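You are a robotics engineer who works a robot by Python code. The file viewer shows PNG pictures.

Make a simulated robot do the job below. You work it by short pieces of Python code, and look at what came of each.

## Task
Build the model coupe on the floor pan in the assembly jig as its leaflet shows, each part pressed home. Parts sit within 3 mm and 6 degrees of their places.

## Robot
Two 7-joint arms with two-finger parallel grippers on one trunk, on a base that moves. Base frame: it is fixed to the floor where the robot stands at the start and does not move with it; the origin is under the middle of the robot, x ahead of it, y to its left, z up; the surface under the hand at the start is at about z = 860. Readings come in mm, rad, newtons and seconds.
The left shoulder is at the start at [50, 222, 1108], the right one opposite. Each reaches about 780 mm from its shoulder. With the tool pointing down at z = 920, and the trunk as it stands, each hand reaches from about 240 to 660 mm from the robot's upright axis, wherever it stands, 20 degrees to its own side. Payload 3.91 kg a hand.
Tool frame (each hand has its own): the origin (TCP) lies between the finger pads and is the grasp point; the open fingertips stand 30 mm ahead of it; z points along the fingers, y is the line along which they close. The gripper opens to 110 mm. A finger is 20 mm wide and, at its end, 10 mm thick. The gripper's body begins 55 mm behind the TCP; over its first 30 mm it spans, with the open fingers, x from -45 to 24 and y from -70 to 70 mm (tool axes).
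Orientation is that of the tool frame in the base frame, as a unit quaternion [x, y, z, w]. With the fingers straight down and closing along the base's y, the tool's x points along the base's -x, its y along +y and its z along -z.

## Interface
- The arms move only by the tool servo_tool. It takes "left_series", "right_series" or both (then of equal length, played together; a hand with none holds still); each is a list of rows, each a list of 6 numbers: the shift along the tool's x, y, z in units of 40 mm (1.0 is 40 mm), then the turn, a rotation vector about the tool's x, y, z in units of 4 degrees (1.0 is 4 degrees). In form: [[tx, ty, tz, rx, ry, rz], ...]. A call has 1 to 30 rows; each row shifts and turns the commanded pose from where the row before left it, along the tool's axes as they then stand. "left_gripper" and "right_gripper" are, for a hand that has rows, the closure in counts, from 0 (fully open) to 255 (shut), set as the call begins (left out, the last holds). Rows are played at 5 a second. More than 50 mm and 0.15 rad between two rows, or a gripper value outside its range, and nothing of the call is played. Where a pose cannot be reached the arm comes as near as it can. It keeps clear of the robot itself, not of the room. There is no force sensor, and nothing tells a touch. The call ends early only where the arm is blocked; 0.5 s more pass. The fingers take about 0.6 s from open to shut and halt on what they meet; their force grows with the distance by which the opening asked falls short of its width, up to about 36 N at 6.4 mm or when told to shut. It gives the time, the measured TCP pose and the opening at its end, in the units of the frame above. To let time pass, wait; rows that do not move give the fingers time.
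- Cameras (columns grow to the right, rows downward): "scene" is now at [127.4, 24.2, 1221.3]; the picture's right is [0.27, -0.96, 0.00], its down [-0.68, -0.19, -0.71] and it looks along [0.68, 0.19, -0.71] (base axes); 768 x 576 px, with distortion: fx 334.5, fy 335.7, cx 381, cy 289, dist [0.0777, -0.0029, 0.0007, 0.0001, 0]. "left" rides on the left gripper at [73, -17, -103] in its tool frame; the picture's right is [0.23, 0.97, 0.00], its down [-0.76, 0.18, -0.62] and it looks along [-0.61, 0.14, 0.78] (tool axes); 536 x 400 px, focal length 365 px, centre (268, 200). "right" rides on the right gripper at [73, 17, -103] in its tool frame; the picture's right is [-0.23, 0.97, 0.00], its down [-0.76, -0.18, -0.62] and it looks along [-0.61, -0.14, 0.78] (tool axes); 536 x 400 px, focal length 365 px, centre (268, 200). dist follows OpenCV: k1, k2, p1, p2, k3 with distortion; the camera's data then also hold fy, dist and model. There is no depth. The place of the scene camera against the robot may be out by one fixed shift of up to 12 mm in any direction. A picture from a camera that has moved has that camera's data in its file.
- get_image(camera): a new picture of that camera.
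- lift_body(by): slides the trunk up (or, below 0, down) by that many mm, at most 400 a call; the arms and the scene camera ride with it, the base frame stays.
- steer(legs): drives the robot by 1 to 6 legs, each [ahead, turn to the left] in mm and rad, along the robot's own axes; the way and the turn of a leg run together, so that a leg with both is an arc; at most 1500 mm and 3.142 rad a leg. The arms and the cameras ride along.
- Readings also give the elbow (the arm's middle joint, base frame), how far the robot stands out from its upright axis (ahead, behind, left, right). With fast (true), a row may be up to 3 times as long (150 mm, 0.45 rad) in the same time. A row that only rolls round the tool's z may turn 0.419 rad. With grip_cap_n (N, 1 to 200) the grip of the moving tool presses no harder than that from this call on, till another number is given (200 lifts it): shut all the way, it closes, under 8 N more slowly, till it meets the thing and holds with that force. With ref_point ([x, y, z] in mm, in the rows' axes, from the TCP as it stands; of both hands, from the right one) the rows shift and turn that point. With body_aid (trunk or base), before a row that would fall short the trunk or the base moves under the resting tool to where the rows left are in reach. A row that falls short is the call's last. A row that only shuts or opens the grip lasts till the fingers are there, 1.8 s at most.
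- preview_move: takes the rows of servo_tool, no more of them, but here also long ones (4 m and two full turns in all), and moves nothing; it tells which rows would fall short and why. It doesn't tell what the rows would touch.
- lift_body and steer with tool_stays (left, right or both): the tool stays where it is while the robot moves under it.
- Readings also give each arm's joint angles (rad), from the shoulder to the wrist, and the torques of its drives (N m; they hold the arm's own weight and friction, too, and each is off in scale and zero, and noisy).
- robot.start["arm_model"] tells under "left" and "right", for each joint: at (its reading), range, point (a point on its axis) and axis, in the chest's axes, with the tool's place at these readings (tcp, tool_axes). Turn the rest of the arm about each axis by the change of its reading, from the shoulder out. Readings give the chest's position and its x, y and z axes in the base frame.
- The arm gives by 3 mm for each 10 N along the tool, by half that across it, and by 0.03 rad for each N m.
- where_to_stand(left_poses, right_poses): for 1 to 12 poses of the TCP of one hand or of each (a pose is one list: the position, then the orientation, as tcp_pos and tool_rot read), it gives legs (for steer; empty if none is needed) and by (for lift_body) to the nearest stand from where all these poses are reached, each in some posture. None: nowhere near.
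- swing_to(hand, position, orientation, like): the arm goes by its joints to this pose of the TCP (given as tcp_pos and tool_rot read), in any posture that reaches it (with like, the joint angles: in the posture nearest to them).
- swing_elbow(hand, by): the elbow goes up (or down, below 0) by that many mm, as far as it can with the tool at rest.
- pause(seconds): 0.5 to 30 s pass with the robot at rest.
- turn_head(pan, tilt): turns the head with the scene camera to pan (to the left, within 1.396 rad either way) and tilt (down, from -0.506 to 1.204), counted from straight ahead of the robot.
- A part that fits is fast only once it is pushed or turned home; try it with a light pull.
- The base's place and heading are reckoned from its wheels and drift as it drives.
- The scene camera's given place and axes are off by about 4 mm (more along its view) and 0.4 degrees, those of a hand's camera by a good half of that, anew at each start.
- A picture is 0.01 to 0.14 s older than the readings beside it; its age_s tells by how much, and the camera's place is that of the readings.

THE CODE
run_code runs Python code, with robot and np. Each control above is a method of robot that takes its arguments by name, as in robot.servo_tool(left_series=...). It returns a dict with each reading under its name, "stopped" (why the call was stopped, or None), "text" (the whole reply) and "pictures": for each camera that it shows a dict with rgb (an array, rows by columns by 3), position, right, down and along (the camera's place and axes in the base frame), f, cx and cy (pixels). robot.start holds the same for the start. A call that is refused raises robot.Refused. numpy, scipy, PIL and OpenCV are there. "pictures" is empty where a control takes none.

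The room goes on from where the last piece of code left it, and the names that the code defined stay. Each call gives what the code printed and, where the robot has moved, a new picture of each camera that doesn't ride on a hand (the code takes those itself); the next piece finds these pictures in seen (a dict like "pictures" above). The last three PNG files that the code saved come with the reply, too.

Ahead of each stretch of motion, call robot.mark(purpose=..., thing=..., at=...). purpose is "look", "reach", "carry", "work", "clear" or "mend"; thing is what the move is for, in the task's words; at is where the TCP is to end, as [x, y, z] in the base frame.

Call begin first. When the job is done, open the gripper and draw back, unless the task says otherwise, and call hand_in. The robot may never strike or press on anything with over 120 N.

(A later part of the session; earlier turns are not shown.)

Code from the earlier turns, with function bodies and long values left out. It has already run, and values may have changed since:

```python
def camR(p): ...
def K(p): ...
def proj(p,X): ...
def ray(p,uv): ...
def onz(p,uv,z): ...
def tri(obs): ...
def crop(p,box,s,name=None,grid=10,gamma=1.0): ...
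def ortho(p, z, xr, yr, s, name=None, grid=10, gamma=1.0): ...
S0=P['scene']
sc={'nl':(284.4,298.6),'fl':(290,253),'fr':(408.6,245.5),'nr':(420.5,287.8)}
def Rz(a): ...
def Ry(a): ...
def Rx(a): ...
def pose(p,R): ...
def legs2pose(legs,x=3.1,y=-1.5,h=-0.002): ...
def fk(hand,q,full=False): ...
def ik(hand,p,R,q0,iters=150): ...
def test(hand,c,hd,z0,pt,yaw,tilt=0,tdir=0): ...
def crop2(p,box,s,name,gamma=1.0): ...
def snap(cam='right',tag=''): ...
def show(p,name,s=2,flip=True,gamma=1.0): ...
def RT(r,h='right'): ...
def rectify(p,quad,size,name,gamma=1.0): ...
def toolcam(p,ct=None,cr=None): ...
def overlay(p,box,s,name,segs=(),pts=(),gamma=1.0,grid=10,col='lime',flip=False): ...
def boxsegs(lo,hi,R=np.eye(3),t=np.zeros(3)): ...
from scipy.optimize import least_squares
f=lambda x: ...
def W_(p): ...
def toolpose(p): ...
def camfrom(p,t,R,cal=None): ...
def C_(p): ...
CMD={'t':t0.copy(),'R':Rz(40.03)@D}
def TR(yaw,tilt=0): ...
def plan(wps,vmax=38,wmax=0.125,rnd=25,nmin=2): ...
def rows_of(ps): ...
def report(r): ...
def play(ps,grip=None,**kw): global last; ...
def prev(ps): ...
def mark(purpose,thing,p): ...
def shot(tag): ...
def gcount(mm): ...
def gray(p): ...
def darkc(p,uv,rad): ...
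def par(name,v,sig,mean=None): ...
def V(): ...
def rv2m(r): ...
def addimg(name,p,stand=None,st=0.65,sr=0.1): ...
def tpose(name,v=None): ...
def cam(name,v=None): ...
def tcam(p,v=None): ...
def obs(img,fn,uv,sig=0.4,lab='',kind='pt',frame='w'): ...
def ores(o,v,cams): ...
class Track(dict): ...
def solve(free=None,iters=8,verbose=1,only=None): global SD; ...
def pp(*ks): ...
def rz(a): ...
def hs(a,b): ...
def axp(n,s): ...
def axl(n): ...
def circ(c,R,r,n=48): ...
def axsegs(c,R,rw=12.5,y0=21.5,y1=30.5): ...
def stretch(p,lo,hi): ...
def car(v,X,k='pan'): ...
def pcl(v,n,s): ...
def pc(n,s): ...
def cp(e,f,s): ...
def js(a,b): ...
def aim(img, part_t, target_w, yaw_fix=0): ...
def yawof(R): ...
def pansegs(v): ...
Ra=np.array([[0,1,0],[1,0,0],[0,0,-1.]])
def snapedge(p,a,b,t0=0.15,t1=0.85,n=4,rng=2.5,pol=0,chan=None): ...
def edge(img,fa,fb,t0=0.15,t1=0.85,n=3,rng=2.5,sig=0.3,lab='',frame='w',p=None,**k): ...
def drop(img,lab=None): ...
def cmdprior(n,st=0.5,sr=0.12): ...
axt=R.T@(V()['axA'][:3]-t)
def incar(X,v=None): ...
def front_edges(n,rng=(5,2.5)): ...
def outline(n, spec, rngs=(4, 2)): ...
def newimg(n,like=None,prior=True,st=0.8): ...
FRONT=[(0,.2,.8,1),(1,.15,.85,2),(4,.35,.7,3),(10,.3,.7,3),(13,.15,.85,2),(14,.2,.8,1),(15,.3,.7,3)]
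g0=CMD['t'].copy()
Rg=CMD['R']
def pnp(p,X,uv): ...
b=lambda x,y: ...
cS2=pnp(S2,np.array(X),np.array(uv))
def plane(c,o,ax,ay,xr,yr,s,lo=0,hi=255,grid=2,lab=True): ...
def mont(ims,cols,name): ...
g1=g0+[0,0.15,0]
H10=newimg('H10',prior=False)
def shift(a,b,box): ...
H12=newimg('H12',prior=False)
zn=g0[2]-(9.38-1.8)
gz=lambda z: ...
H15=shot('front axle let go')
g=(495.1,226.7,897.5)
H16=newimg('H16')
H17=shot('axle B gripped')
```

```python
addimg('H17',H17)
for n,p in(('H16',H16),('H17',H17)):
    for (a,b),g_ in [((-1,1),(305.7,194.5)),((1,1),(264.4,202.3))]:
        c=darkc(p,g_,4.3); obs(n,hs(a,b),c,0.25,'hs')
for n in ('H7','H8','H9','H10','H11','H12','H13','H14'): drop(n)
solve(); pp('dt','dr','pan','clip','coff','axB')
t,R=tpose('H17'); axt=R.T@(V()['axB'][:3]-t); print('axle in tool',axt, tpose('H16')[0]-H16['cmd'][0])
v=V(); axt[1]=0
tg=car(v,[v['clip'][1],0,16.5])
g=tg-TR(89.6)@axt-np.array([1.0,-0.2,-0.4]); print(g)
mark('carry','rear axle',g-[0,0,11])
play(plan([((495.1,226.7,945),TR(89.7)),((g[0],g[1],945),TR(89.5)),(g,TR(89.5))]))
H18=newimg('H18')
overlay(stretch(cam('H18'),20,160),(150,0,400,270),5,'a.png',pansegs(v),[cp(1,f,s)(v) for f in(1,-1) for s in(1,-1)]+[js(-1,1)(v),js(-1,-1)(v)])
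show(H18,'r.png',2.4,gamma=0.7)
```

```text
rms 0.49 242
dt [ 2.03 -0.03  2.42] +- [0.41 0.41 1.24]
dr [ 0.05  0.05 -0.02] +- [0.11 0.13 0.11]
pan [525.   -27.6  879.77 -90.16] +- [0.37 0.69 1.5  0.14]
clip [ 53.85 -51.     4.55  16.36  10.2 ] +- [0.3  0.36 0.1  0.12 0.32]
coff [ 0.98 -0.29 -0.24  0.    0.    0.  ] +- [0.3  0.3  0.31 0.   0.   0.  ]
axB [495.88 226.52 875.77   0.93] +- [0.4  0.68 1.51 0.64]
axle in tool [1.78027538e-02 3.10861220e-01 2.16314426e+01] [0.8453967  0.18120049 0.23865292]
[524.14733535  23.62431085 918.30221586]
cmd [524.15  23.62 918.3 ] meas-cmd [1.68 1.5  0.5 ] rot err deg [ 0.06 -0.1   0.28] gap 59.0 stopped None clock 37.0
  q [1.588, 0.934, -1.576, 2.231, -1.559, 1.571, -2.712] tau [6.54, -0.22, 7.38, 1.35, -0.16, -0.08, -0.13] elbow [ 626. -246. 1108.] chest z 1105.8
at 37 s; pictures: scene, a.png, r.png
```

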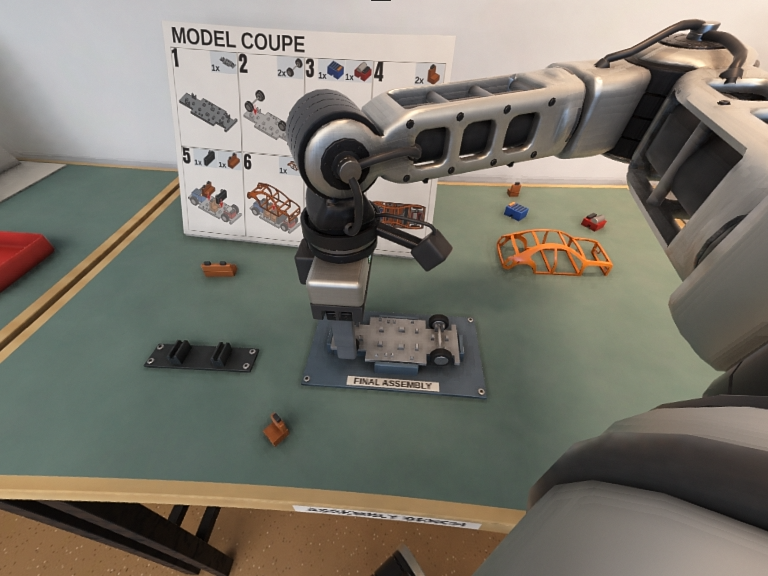

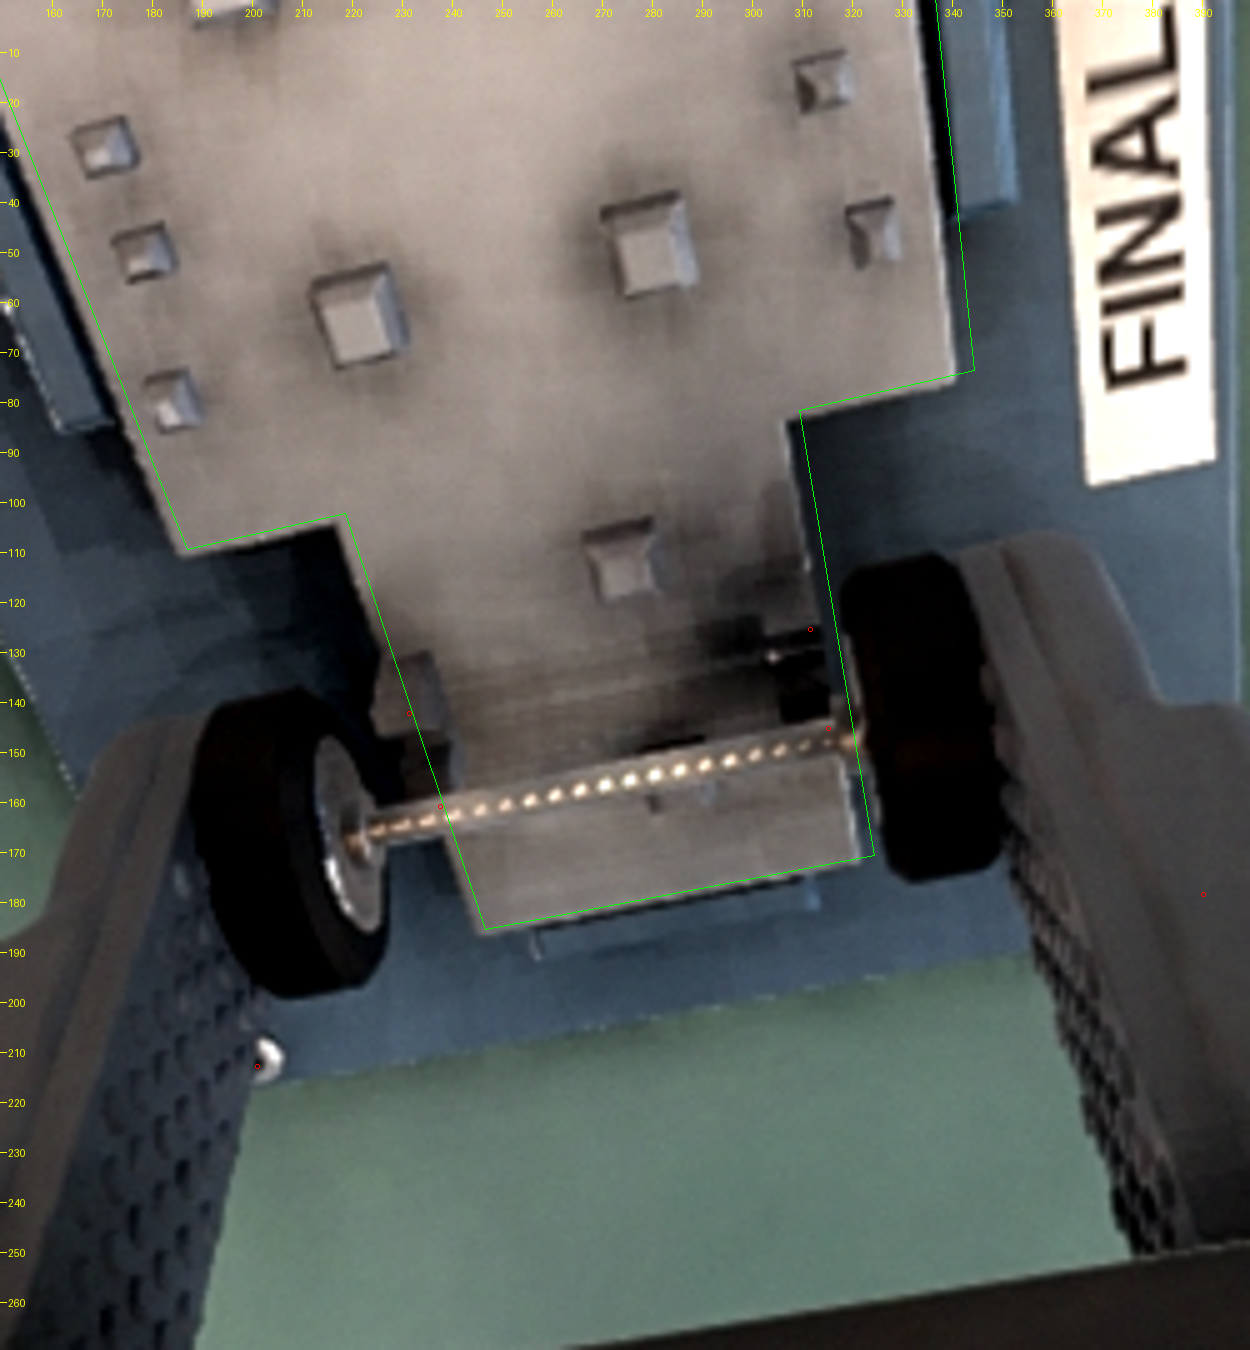

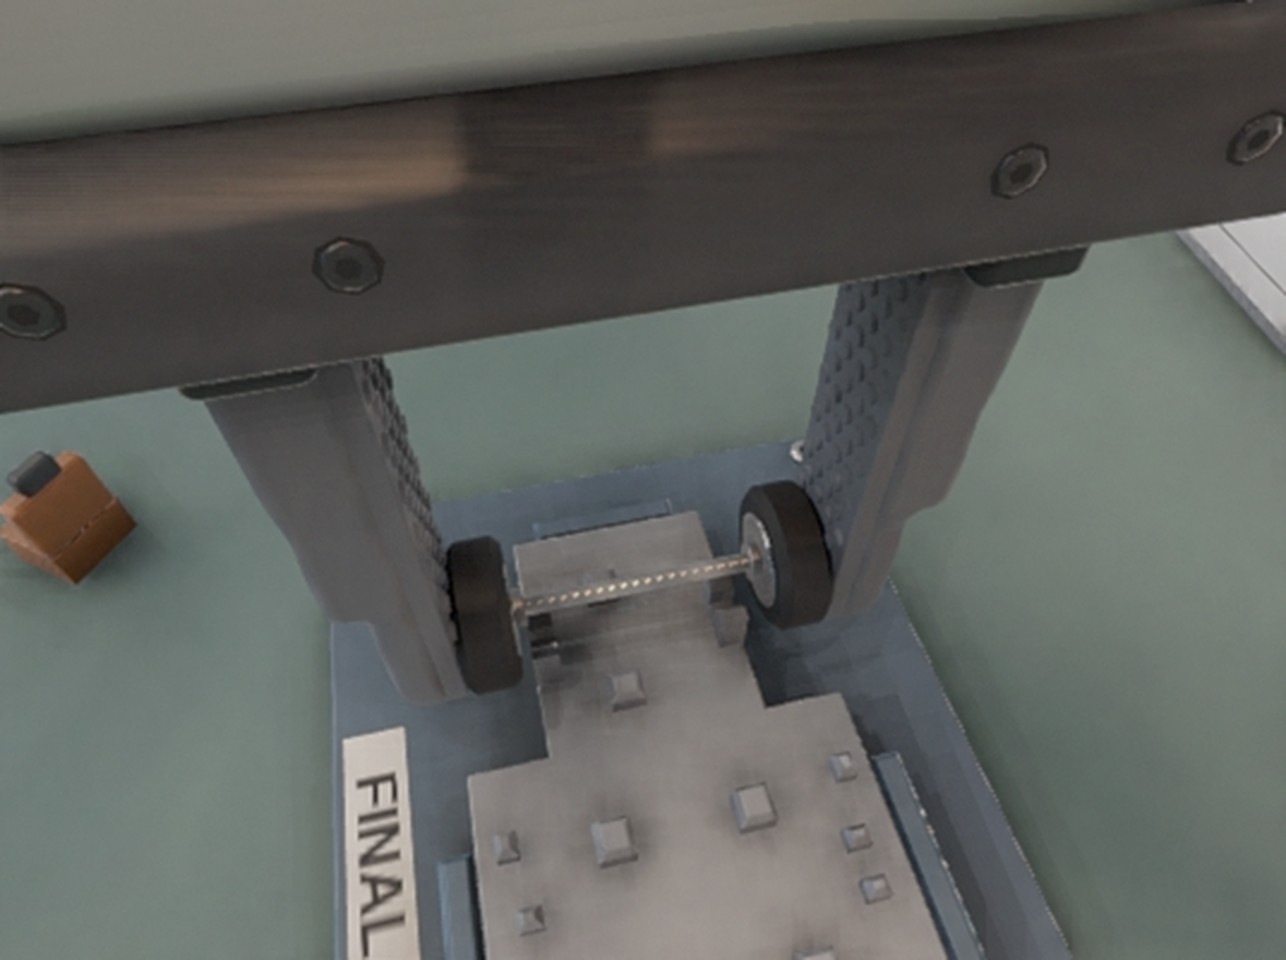

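```python
REAR=[(4,.6,.95,3),(5,.15,.85,2),(6,.05,.3,2),(7,.1,.9,3),(8,.65,.95,2),(9,.15,.85,2),(10,.05,.4,3)]
outline('H18',REAR,(6,2)); solve(); pp('dt','dr','pan','pg','clip','coff')
v=V(); tc=tcam(H18)
f=lambda x:np.r_[(proj(tc,[[x[0],x[1]-19.9,22.3],[x[0],x[1]+19.9,22.3]])-[(222,166.5),(320.5,147)]).ravel()]
s=least_squares(f,[0,0]); print(s.x,s.fun)
axt=np.array([s.x[0],s.x[1]*0.5,22.3])
t,R=tpose('H18'); print('axle in car',incar(t+R@axt),yawof(R),t-H18['cmd'][0])
g,Rg=aim('H18',axt,car(v,[v['clip'][1],0,5.6])); print(g)
gz=lambda z:np.array([g[0],g[1],z]); zn=g[2]
mark('carry','rear axle',g)
play([(gz(zn+d),Rg) for d in(8,5,2.5,0,-3,-6,-8)])
H19=newimg('H19',prior=False); outline('H19',REAR,(6,2)); t,R=tpose('H19'); print('axle in car',incar(t+R@axt))
mark('work','rear axle: light pull',gz(zn+1.5))
play([(gz(zn+d),Rg) for d in(-4,-1,0.5,1.5)])
H20=newimg('H20',prior=False); outline('H20',REAR,(6,2)); t,R=tpose('H20'); print('axle in car',incar(t+R@axt))
mont([overlay(stretch(cam(n),10,140),(175,95,365,210),7,None,pansegs(V())+[np.array([car(V(),[v['clip'][1],-20,z]),car(V(),[v['clip'][1],20,z])]) for z in(5.6,)]) for n in('H19','H20')],1,'b.png')
```

```text
rms 0.74 63
  res H18 e10 [-0.3 -0.3  1.2]
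rms 0.56 265
  res H18 e10 [-0.3 -0.3  1.2]
dt [ 2.   -0.13  2.41] +- [0.4  0.39 1.24]
dr [ 0.04  0.02 -0.01] +- [0.11 0.12 0.11]
pan [525.06 -27.52 879.67 -90.15] +- [0.34 0.55 1.4  0.13]
pg [ 75.87  69.97  28.03  18.62  18.53  38.09 -33.04  32.11] +- [0.26 0.24 0.12 0.11 0.09 0.22 0.13 0.13]
clip [ 53.85 -51.01   4.55  16.37  10.21] +- [0.26 0.31 0.1  0.11 0.31]
coff [ 1.17 -0.17 -0.23  0.    0.    0.  ] +- [0.28 0.29 0.29 0.   0.   0.  ]
[-1.14718304  0.1982021 ] [ 0.36611443 -0.05286114 -0.35211145 -0.01855846]
axle in car [-52.50597179   0.78267507  16.31091176] 89.76210578894258 [ 1.89390981  0.20897291 -0.01707996]
[523.36085646  22.12623212 907.5913041 ]
cmd [523.36  22.13 899.59] meas-cmd [-0.16  1.03  9.31] rot err deg [ 0.19 -0.29  0.44] gap 59.0 stopped None clock 38.7
  q [1.56, 0.941, -1.588, 2.239, -1.599, 1.552, -2.71] tau [2.42, -0.61, 0.83, 0.89, -0.54, -0.57, -0.19] elbow [ 626. -247. 1103.] chest z 1105.4
rms 0.57 63
axle in car [-50.93099162  -0.5079929    5.40065146]
cmd [523.36  22.13 909.09] meas-cmd [1.29 0.88 1.11] rot err deg [ 0.06 -0.1   0.28] gap 59.0 stopped None clock 39.9
  q [1.564, 0.941, -1.585, 2.241, -1.588, 1.559, -2.707] tau [6.84, 0.18, 7.16, 1.7, -0.14, -0.02, -0.12] elbow [ 626. -247. 1103.] chest z 1105.2
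rms 0.72 63
  res H20 e8 [-1.  -0.1]
axle in car [-50.65413655  -0.6668838    7.05168183]
at 40 s; pictures: scene, b.png
```

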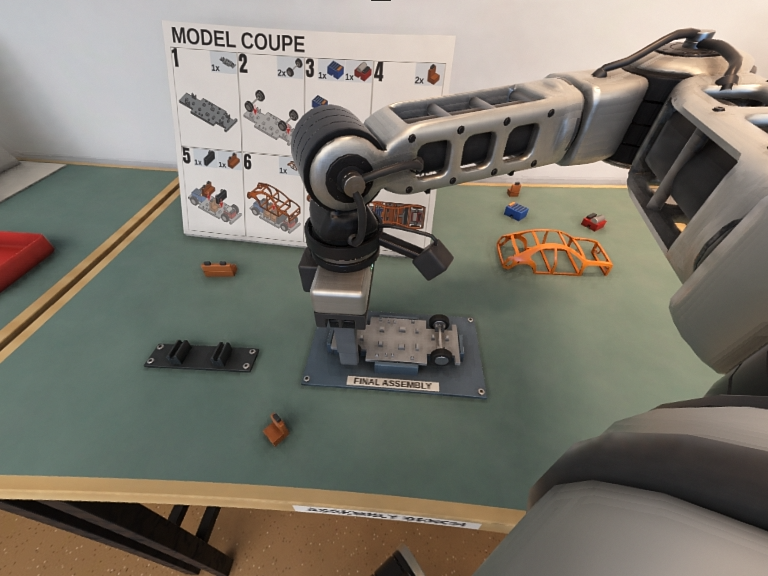

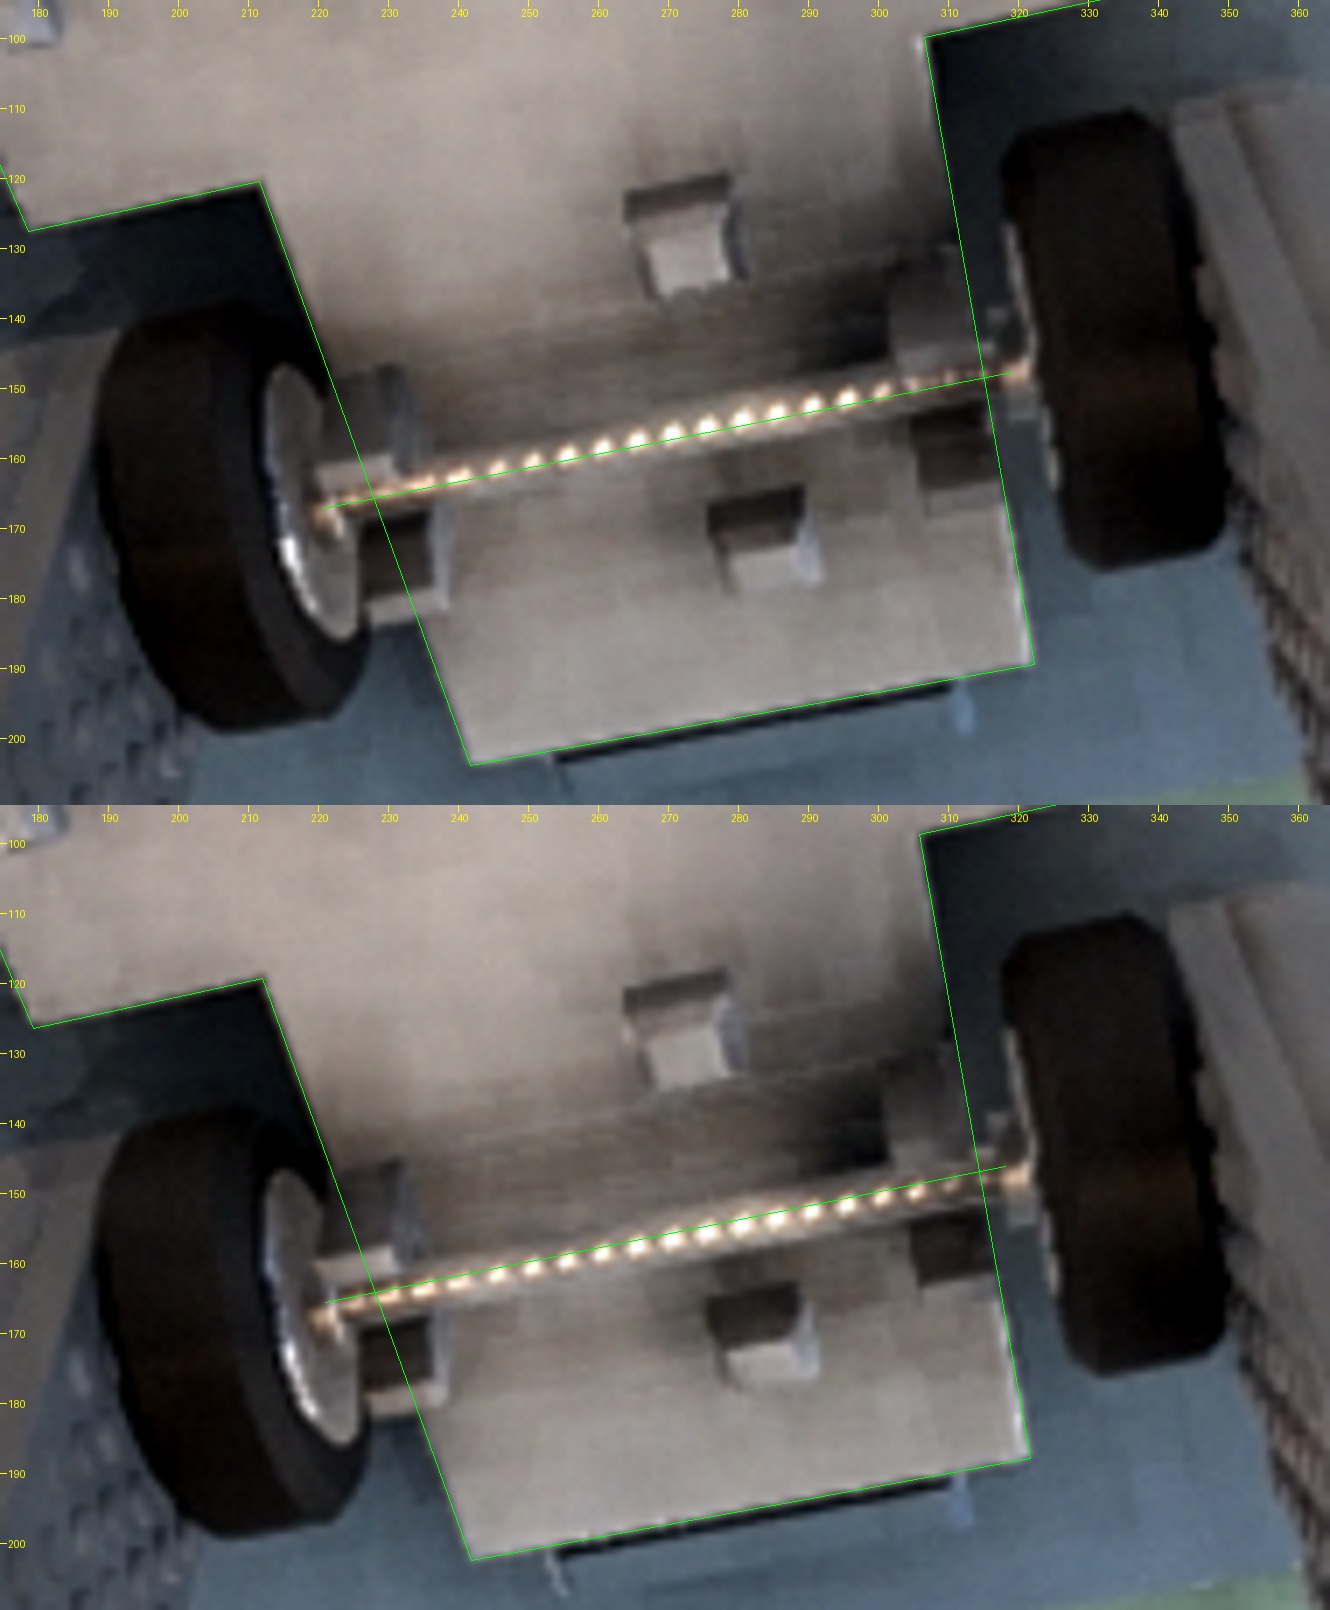

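```python
mark('carry','rear axle',gz(zn))
play([(gz(zn+d),Rg) for d in(-0.3,-1.5)])
mark('clear','rear axle',gz(zn-1.5))
play([(gz(zn-1.5),Rg)],grip=gcount(80))
H21=shot('rear axle let go')
S4=snap('scene')
drop('H20'); drop('H19')
v=V()
X=[js(-1,-1)(v),js(1,1)(v),js(1,-1)(v)]+[hs(a,b)(v) for a,b in[(-1,-1),(1,-1),(-1,1),(1,1)]]
uv=[darkc(S4,g_,2.0) for g_ in [(306.5,379.5),(470,320),(481,391.5),(246,365),(252,350.7),(150.7,360.3),(160.7,346)]]
cS4=pnp(S4,np.array(X),np.array(uv))
crop(S4,(485,170,625,285),10,'a.png')
crop(stretch(H21,10,140),(140,60,400,215),5,'b.png')
```

```text
cmd [523.36  22.13 906.09] meas-cmd [1.09 0.64 2.21] rot err deg [ 0.06 -0.1   0.28] gap 59.0 stopped None clock 40.4
  q [1.562, 0.941, -1.587, 2.241, -1.593, 1.555, -2.707] tau [6.09, -0.02, 7.02, 1.13, -0.24, -0.13, -0.24] elbow [ 626. -247. 1103.] chest z 1105.3
cmd [523.36  22.13 906.09] meas-cmd [1.26 0.25 0.81] rot err deg [ 0.06 -0.1   0.28] gap 79.8 stopped None clock 41.0
  q [1.557, 0.941, -1.59, 2.239, -1.599, 1.552, -2.709] tau [6.63, -0.3, 7.23, 1.72, -0.15, -0.09, -0.15] elbow [ 626. -251. 1103.] chest z 1105.2
pnp [ 5.9 -2.6 -8. ] [ 0.14 -0.39 -0.23] [ 0.1 -0.   0.1  0.1 -0.1 -0.   0.  -0.2 -0.2 -0.1  0.   0.1  0.   0.1]
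at 41 s; pictures: scene, a.png, b.png
```

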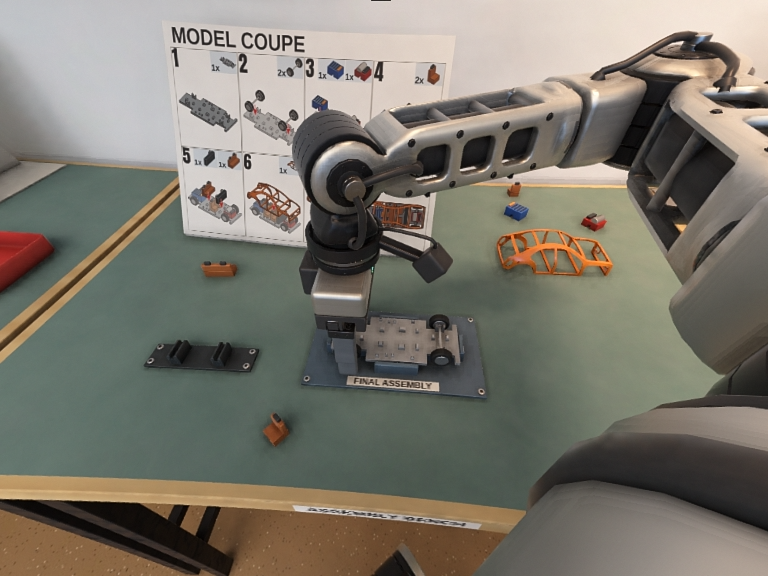

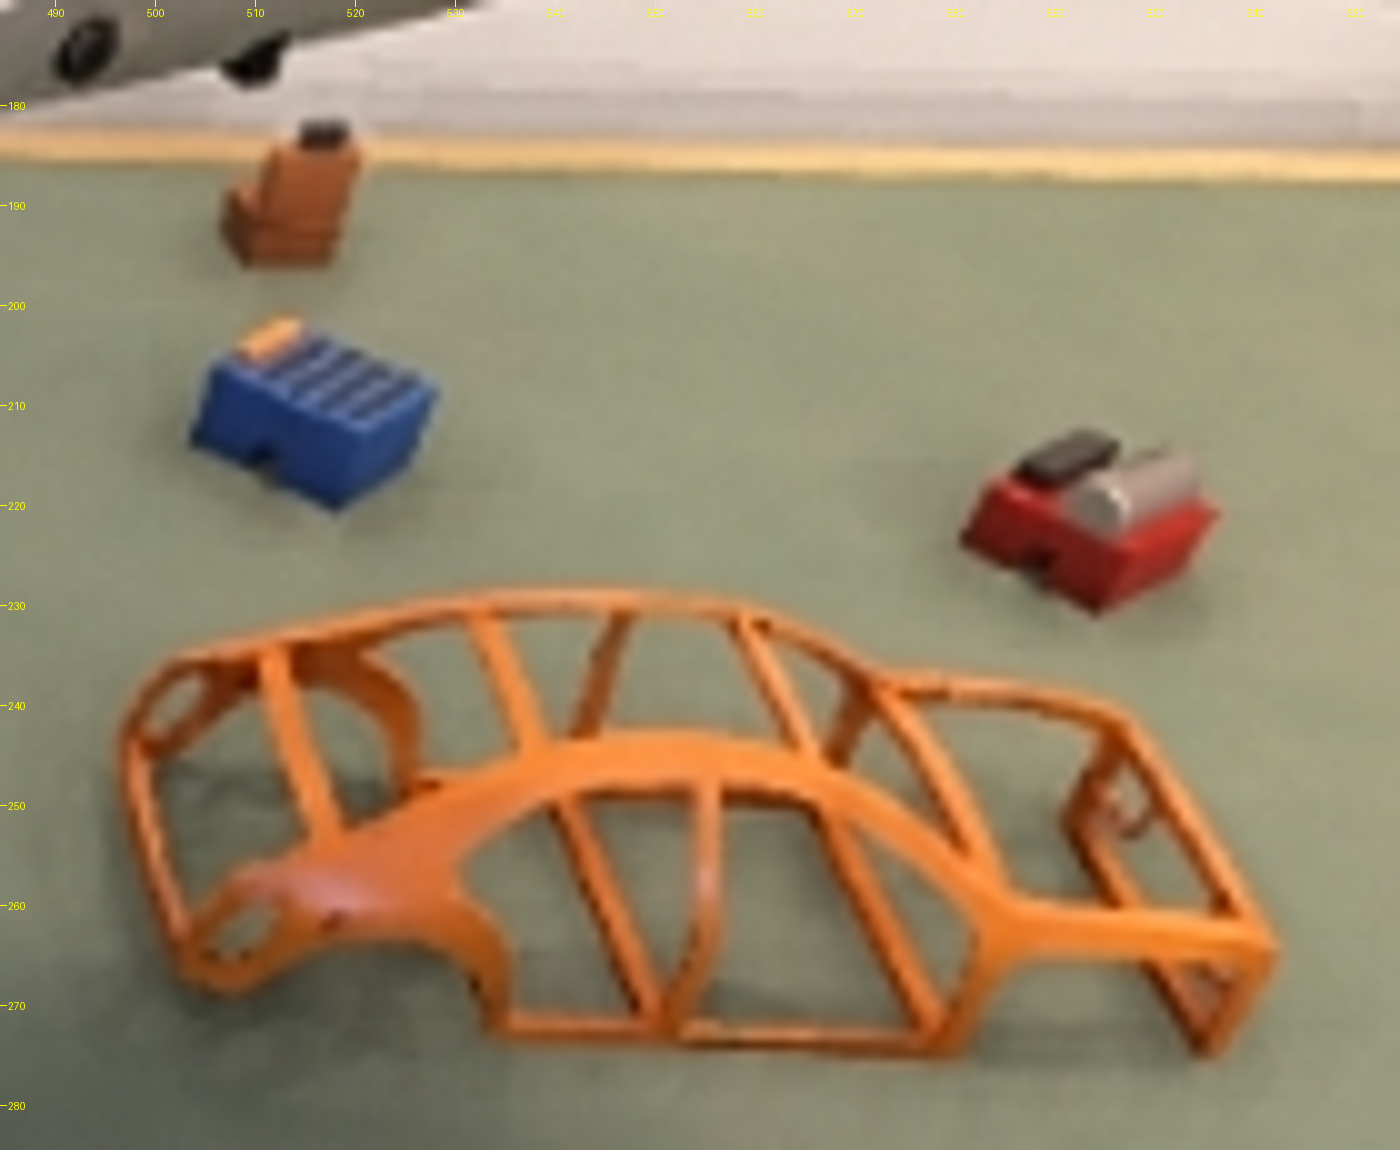

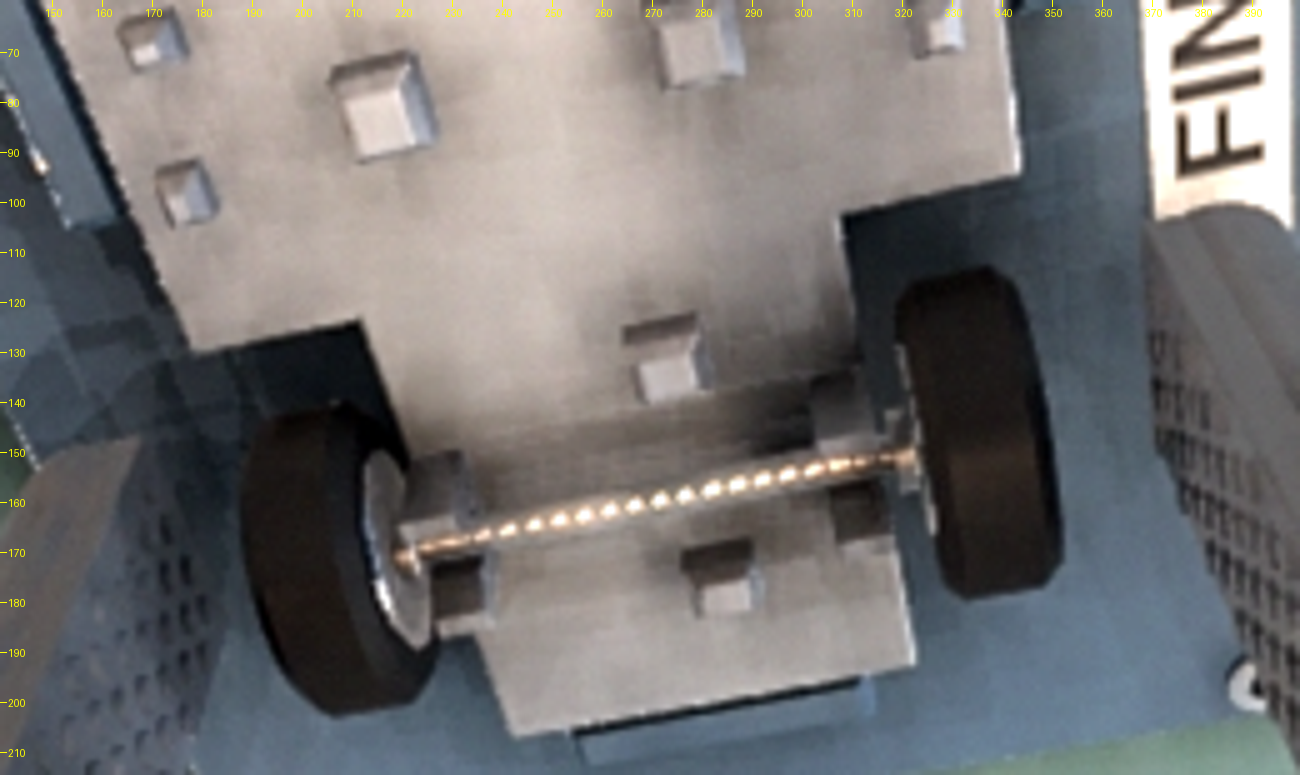

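```python
b=lambda x,y:(485+x/10-.5,170+y/10-.5)
b2=lambda x,y:(420+x/10-.5,235+y/10-.5)
ZT=860.5
def fitbox(obs_,x0):
    def f(x):
        return np.concatenate([proj(c,np.array([x[0],x[1],ZT])+rz(x[2])@[s[0]*x[3]/2,s[1]*x[4]/2,s[2]*x[5]])[0]-uv for c,s,uv in obs_])
    s=least_squares(f,x0); print(s.x.round(1),s.fun.round(1)); return s.x
bt=fitbox([(cS4,(-1,1,0),b(337,516)),(cS4,(1,1,0),b(189,442)),(cS4,(-1,-1,0),b(410,468)),(cS4,(-1,1,1),b(360,428)),(cS4,(1,1,1),b(210,362)),(cS4,(-1,-1,1),b(440,388))],[860,-245,50,38,27,20])
fitbox([(cS2,(-1,1,0),b2(347,470)),(cS2,(1,1,0),b2(213,407)),(cS2,(-1,-1,0),b2(418,420)),(cS2,(-1,1,1),b2(352,398)),(cS2,(1,1,1),b2(218,343)),(cS2,(-1,-1,1),b2(424,352))],[860,-245,50,38,27,20])
en=fitbox([(cS4,(-1,1,0),b(1098,616)),(cS4,(1,1,0),b(959,542)),(cS4,(-1,-1,0),b(1182,572)),(cS4,(1,1,1),b(988,483)),(cS4,(-1,-1,1),b(1222,513))],[830,-370,50,32,27,15])
fitbox([(cS2,(-1,1,0),b2(1025,534)),(cS2,(1,1,0),b2(900,472)),(cS2,(-1,-1,0),b2(1098,490)),(cS2,(1,1,1),b2(915,420)),(cS2,(-1,-1,1),b2(1112,437))],[830,-370,50,32,27,15])
sb=fitbox([(cS4,(-1,1,0),b(245,267)),(cS4,(-1,-1,0),b(328,267)),(cS4,(1,1,0),b(222,228)),(cS4,(1,1,1),b(229,188))],[940,-250,5,20,18,10])
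fitbox([(cS2,(-1,1,0),b2(255,239)),(cS2,(-1,-1,0),b2(340,238)),(cS2,(1,1,0),b2(241,205)),(cS2,(1,1,1),b2(243,168))],[940,-250,5,20,18,10])
print('table back edge',onz(cS4,[b(100,133),b(1300,148)],ZT))
for n,p in(('H18',H18),('H21',H21)): pass
addimg('H21',H21,st=0.8); outline('H21',REAR,(6,2))
v=V(); Q=rz(v['pan'][3])
ims=[plane(cam('H21'),car(v,[0,0,0]),Q[:,0],Q[:,1],(-80,0),(-36,36),9,30,170,5),plane(cam('H18'),car(v,[0,0,0]),Q[:,0],Q[:,1],(-80,0),(-36,36),9,30,170,5),
plane(cam('H4'),car(v,[0,0,0]),Q[:,0],Q[:,1],(-40,40),(-36,36),9,30,170,5),plane(cam('H5'),car(v,[0,0,0]),Q[:,0],Q[:,1],(-2,78),(-36,36),9,30,170,5)]
mont(ims,2,'a.png')
```

```text
[ 842.6 -237.3   43.9   31.7   23.2   17.1] [-0.3 -0.2 -0.2 -0.  -0.   0.   0.3  0.4  0.2 -0.1 -0.  -0.1]
[ 845.3 -239.3   44.    31.3   24.6   15.7] [-0.3 -0.1 -0.2  0.1 -0.3 -0.1  0.3  0.3  0.2 -0.2  0.2 -0. ]
[ 815.9 -362.9   36.4   26.6   23.2   12.3] [ 0.  -0.1 -0.1  0.1  0.2  0.1  0.1 -0.  -0.2 -0.1]
[ 817.3 -364.8   36.6   26.4   23.5   12. ] [ 0.  -0.   0.   0.  -0.1 -0.  -0.   0.   0.1  0. ]
[ 919.6 -247.4    6.4   16.5   16.6    8.3] [-0.1  0.2 -0.  -0.1 -0.2 -0.1  0.3  0.1]
[ 921.5 -250.     1.1   15.3   18.5    9. ] [-0.   0.1 -0.  -0.1 -0.1 -0.   0.2  0. ]
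table back edge [[ 965.18603232 -220.30764333  860.5       ]
 [ 966.72422024 -456.95501569  860.5       ]]
rms 0.57 63
at 41 s; pictures: a.png
```

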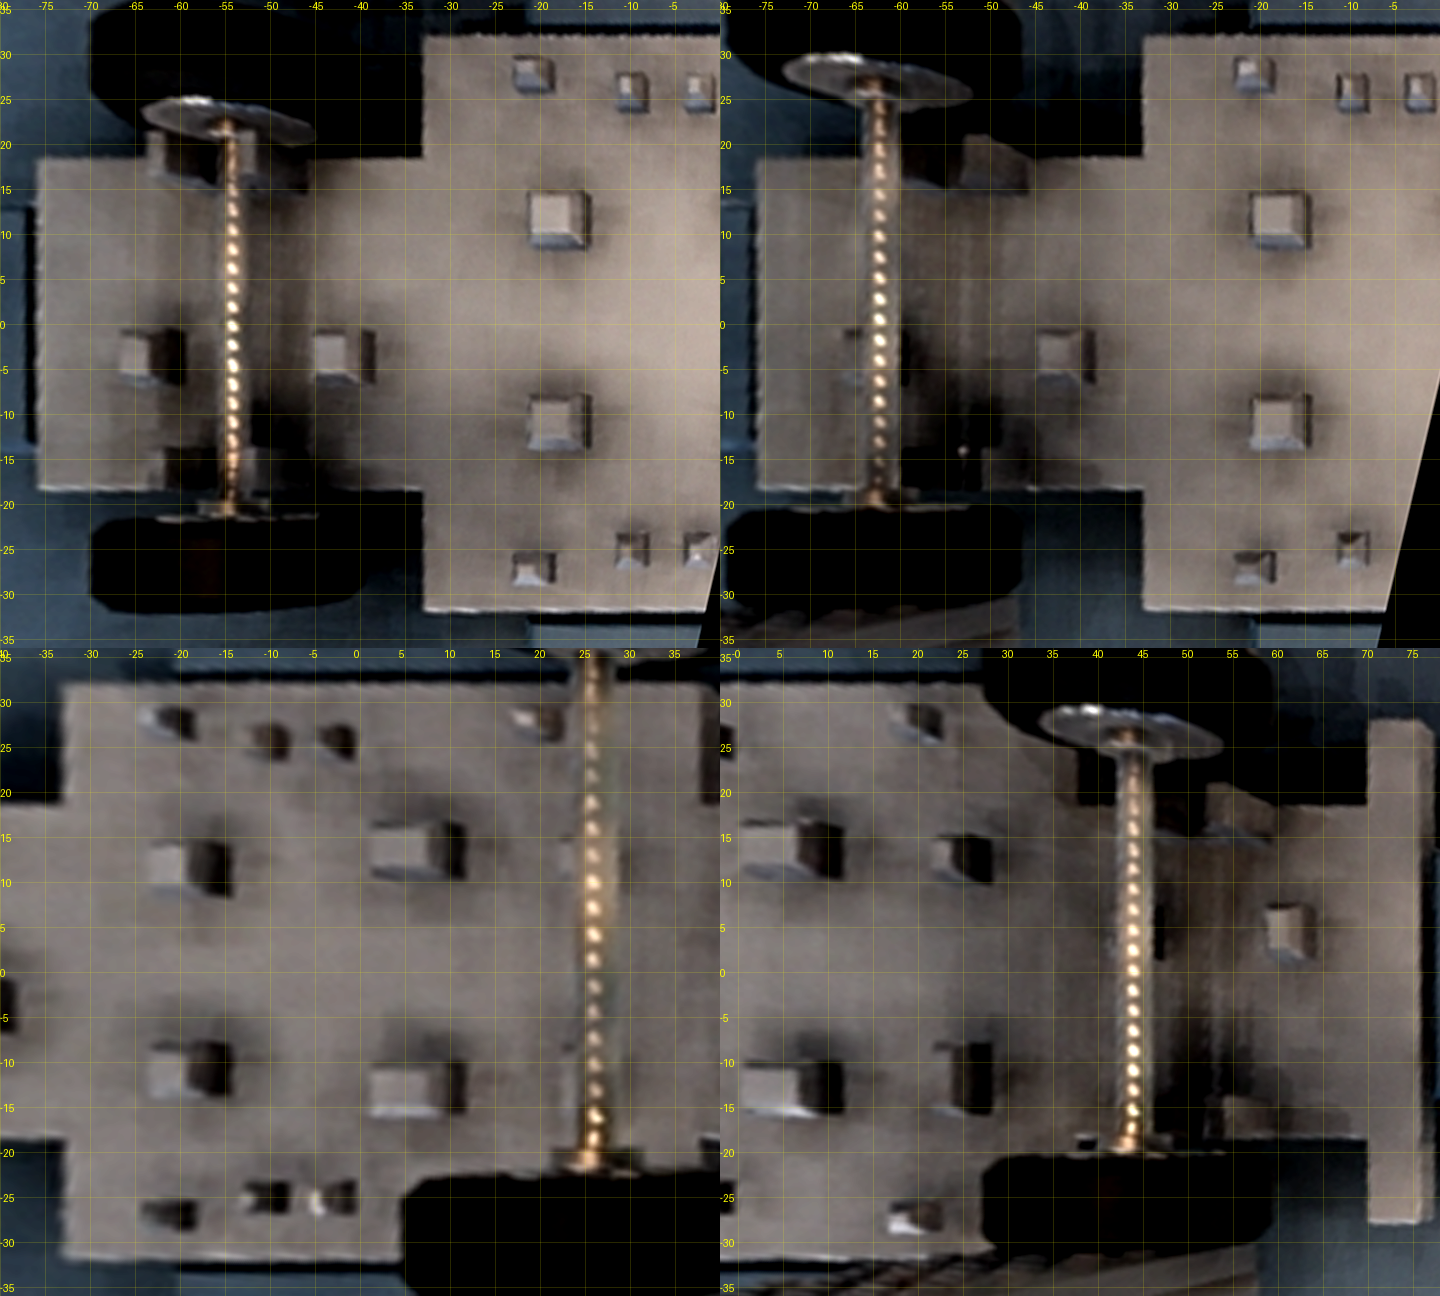

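```python
print('leaflet bottom',onz(cS4,[(429.5,260),(185,235)],ZT),onz(cS2,[(369,325),(107,320),(376,266)],ZT))
X=[js(-1,-1)(v),js(-1,1)(v),js(1,1)(v),js(1,-1)(v)]
cS0=pnp(S0,np.array(X),np.array([darkc(S0,sc[k],1.8) for k in('nl','fl','fr','nr')]))
print('top right',tri([(cS4,(455.5,36)),(cS2,(373,131)),(cS0,(366,17))]))
print('top left',tri([(cS4,(163,21)),(cS0,(96,7))]))
g=(843.5,-238,945)
ps=plan([((523.4,22.1,950),Rg),((570,-190,975),TR(30)),((800,-240,975),TR(-46)),(g,TR(-46))],rnd=35)
prev(ps)
for p_,R_ in ps: print(p_.round(),round(yawof(R_)),end=' | ')
```

```text
leaflet bottom [[700.51038319 -76.6475924  860.5       ]
 [732.95304215 341.52092507 860.5       ]] [[703.79407664 -74.97982861 860.5       ]
 [734.15378681 342.80096605 860.5       ]
 [887.78747656 -91.11008932 860.5       ]]
pnp [ -1.    3.  -10.7] [-0.67 -0.77  0.2 ] [-0.  -0.3  0.1  0.5  0.1 -0.9 -0.2  0.7]
top right (array([ 835.55514297,  -84.43479293, 1126.07142858]), [array([ 0.6, -2.5]), array([-1.6, -0.8]), array([1.4, 2.9])])
top left (array([ 914.85250515,  347.80670217, 1117.60831868]), [array([-1. , -1.7]), array([1.1, 1.7])])
24 rows: every row is in reach
[523.  22. 918.] 90 | [525.  15. 943.] 89 | [529.  -4. 953.] 82 | [534. -28. 956.] 75 | [540. -53. 959.] 69 | [545. -77. 962.] 62 | [ 551. -101.  965.] 55 | [ 556. -126.  967.] 48 | [ 561. -150.  970.] 41 | [ 567. -174.  973.] 34 | [ 579. -190.  975.] 28 | [ 598. -196.  975.] 21 | [ 619. -201.  975.] 14 | [ 639. -205.  975.] 7 | [ 660. -210.  975.] 0 | [ 681. -214.  975.] -7 | [ 702. -219.  975.] -13 | [ 722. -223.  975.] -20 | [ 743. -228.  975.] -27 | [ 764. -232.  975.] -34 | [ 784. -237.  975.] -41 | [ 810. -239.  966.] -46 | [ 834. -238.  952.] -46 | [ 844. -238.  945.] -46 |
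at 41 s; pictures: scene
```

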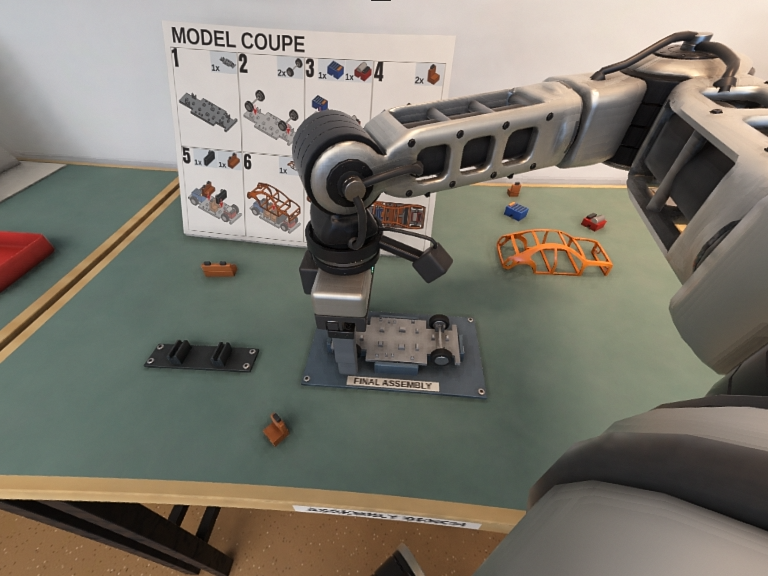

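```python
mark('clear','rear axle',ps[1][0])
mark('reach','battery',(843.5,-238,894))
play(ps)
B1=newimg('B1')
show(B1,'r.png',2.4,gamma=0.8)
```

```text
cmd [ 843.5 -238.   945. ] meas-cmd [0.62 2.41 1.7 ] rot err deg [-0.25  0.03  0.16] gap 79.8 stopped None clock 46.3
  q [1.585, 1.332, -1.494, 1.134, -1.609, 1.658, -1.841] tau [5.56, 0.01, 7.74, 1.78, -0.26, -0.17, -0.2] elbow [ 583. -357. 1112.] chest z 1110.0
at 46 s; pictures: scene, r.png
```

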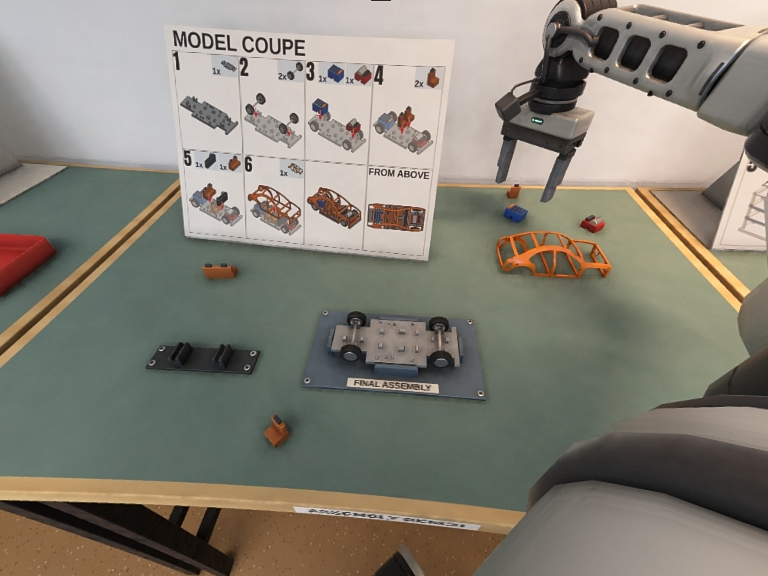

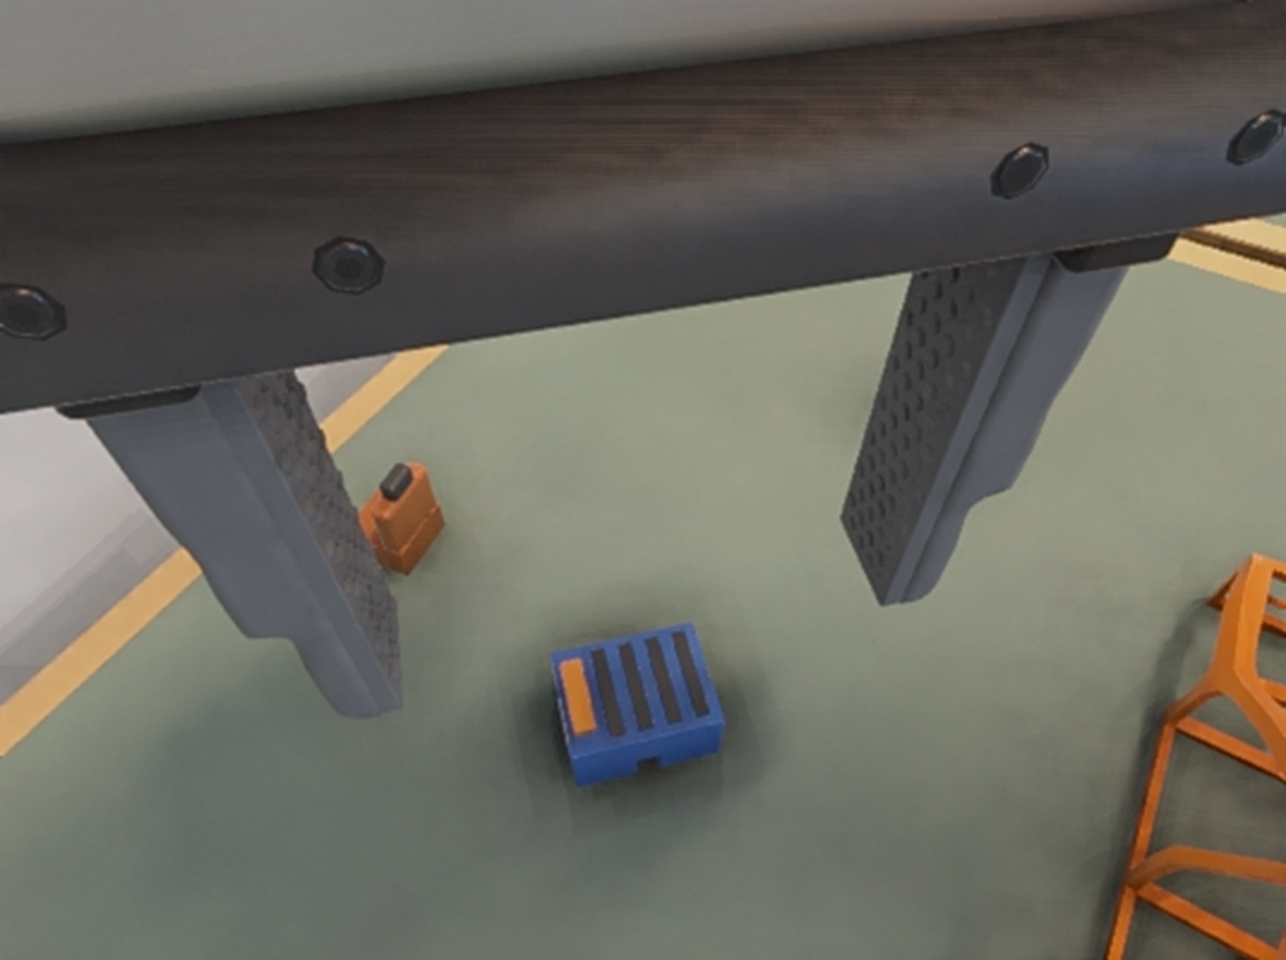

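```python
par('zt',[860.5],1.0)
par('bat',[843.5,-238,44],10); par('batd',[31.7,23.4,17],3)
def bx(n,s): return lambda v: np.array([v[n][0],v[n][1],v['zt'][0]])+rz(v[n][2])@(np.array(s)*v[n+'d']*[.5,.5,1])
def bsegs(n,v):
    d=v[n+'d']; return boxsegs((-d[0]/2,-d[1]/2,0),(d[0]/2,d[1]/2,d[2]),rz(v[n][2]),np.array([v[n][0],v[n][1],v['zt'][0]]))
overlay(cam('B1'),(220,60,320,150),12,'a.png',bsegs('bat',V()),gamma=0.8)
crop(B1,(335,150,400,220),12,'b.png')
```

```text
at 46 s; pictures: a.png, b.png
```

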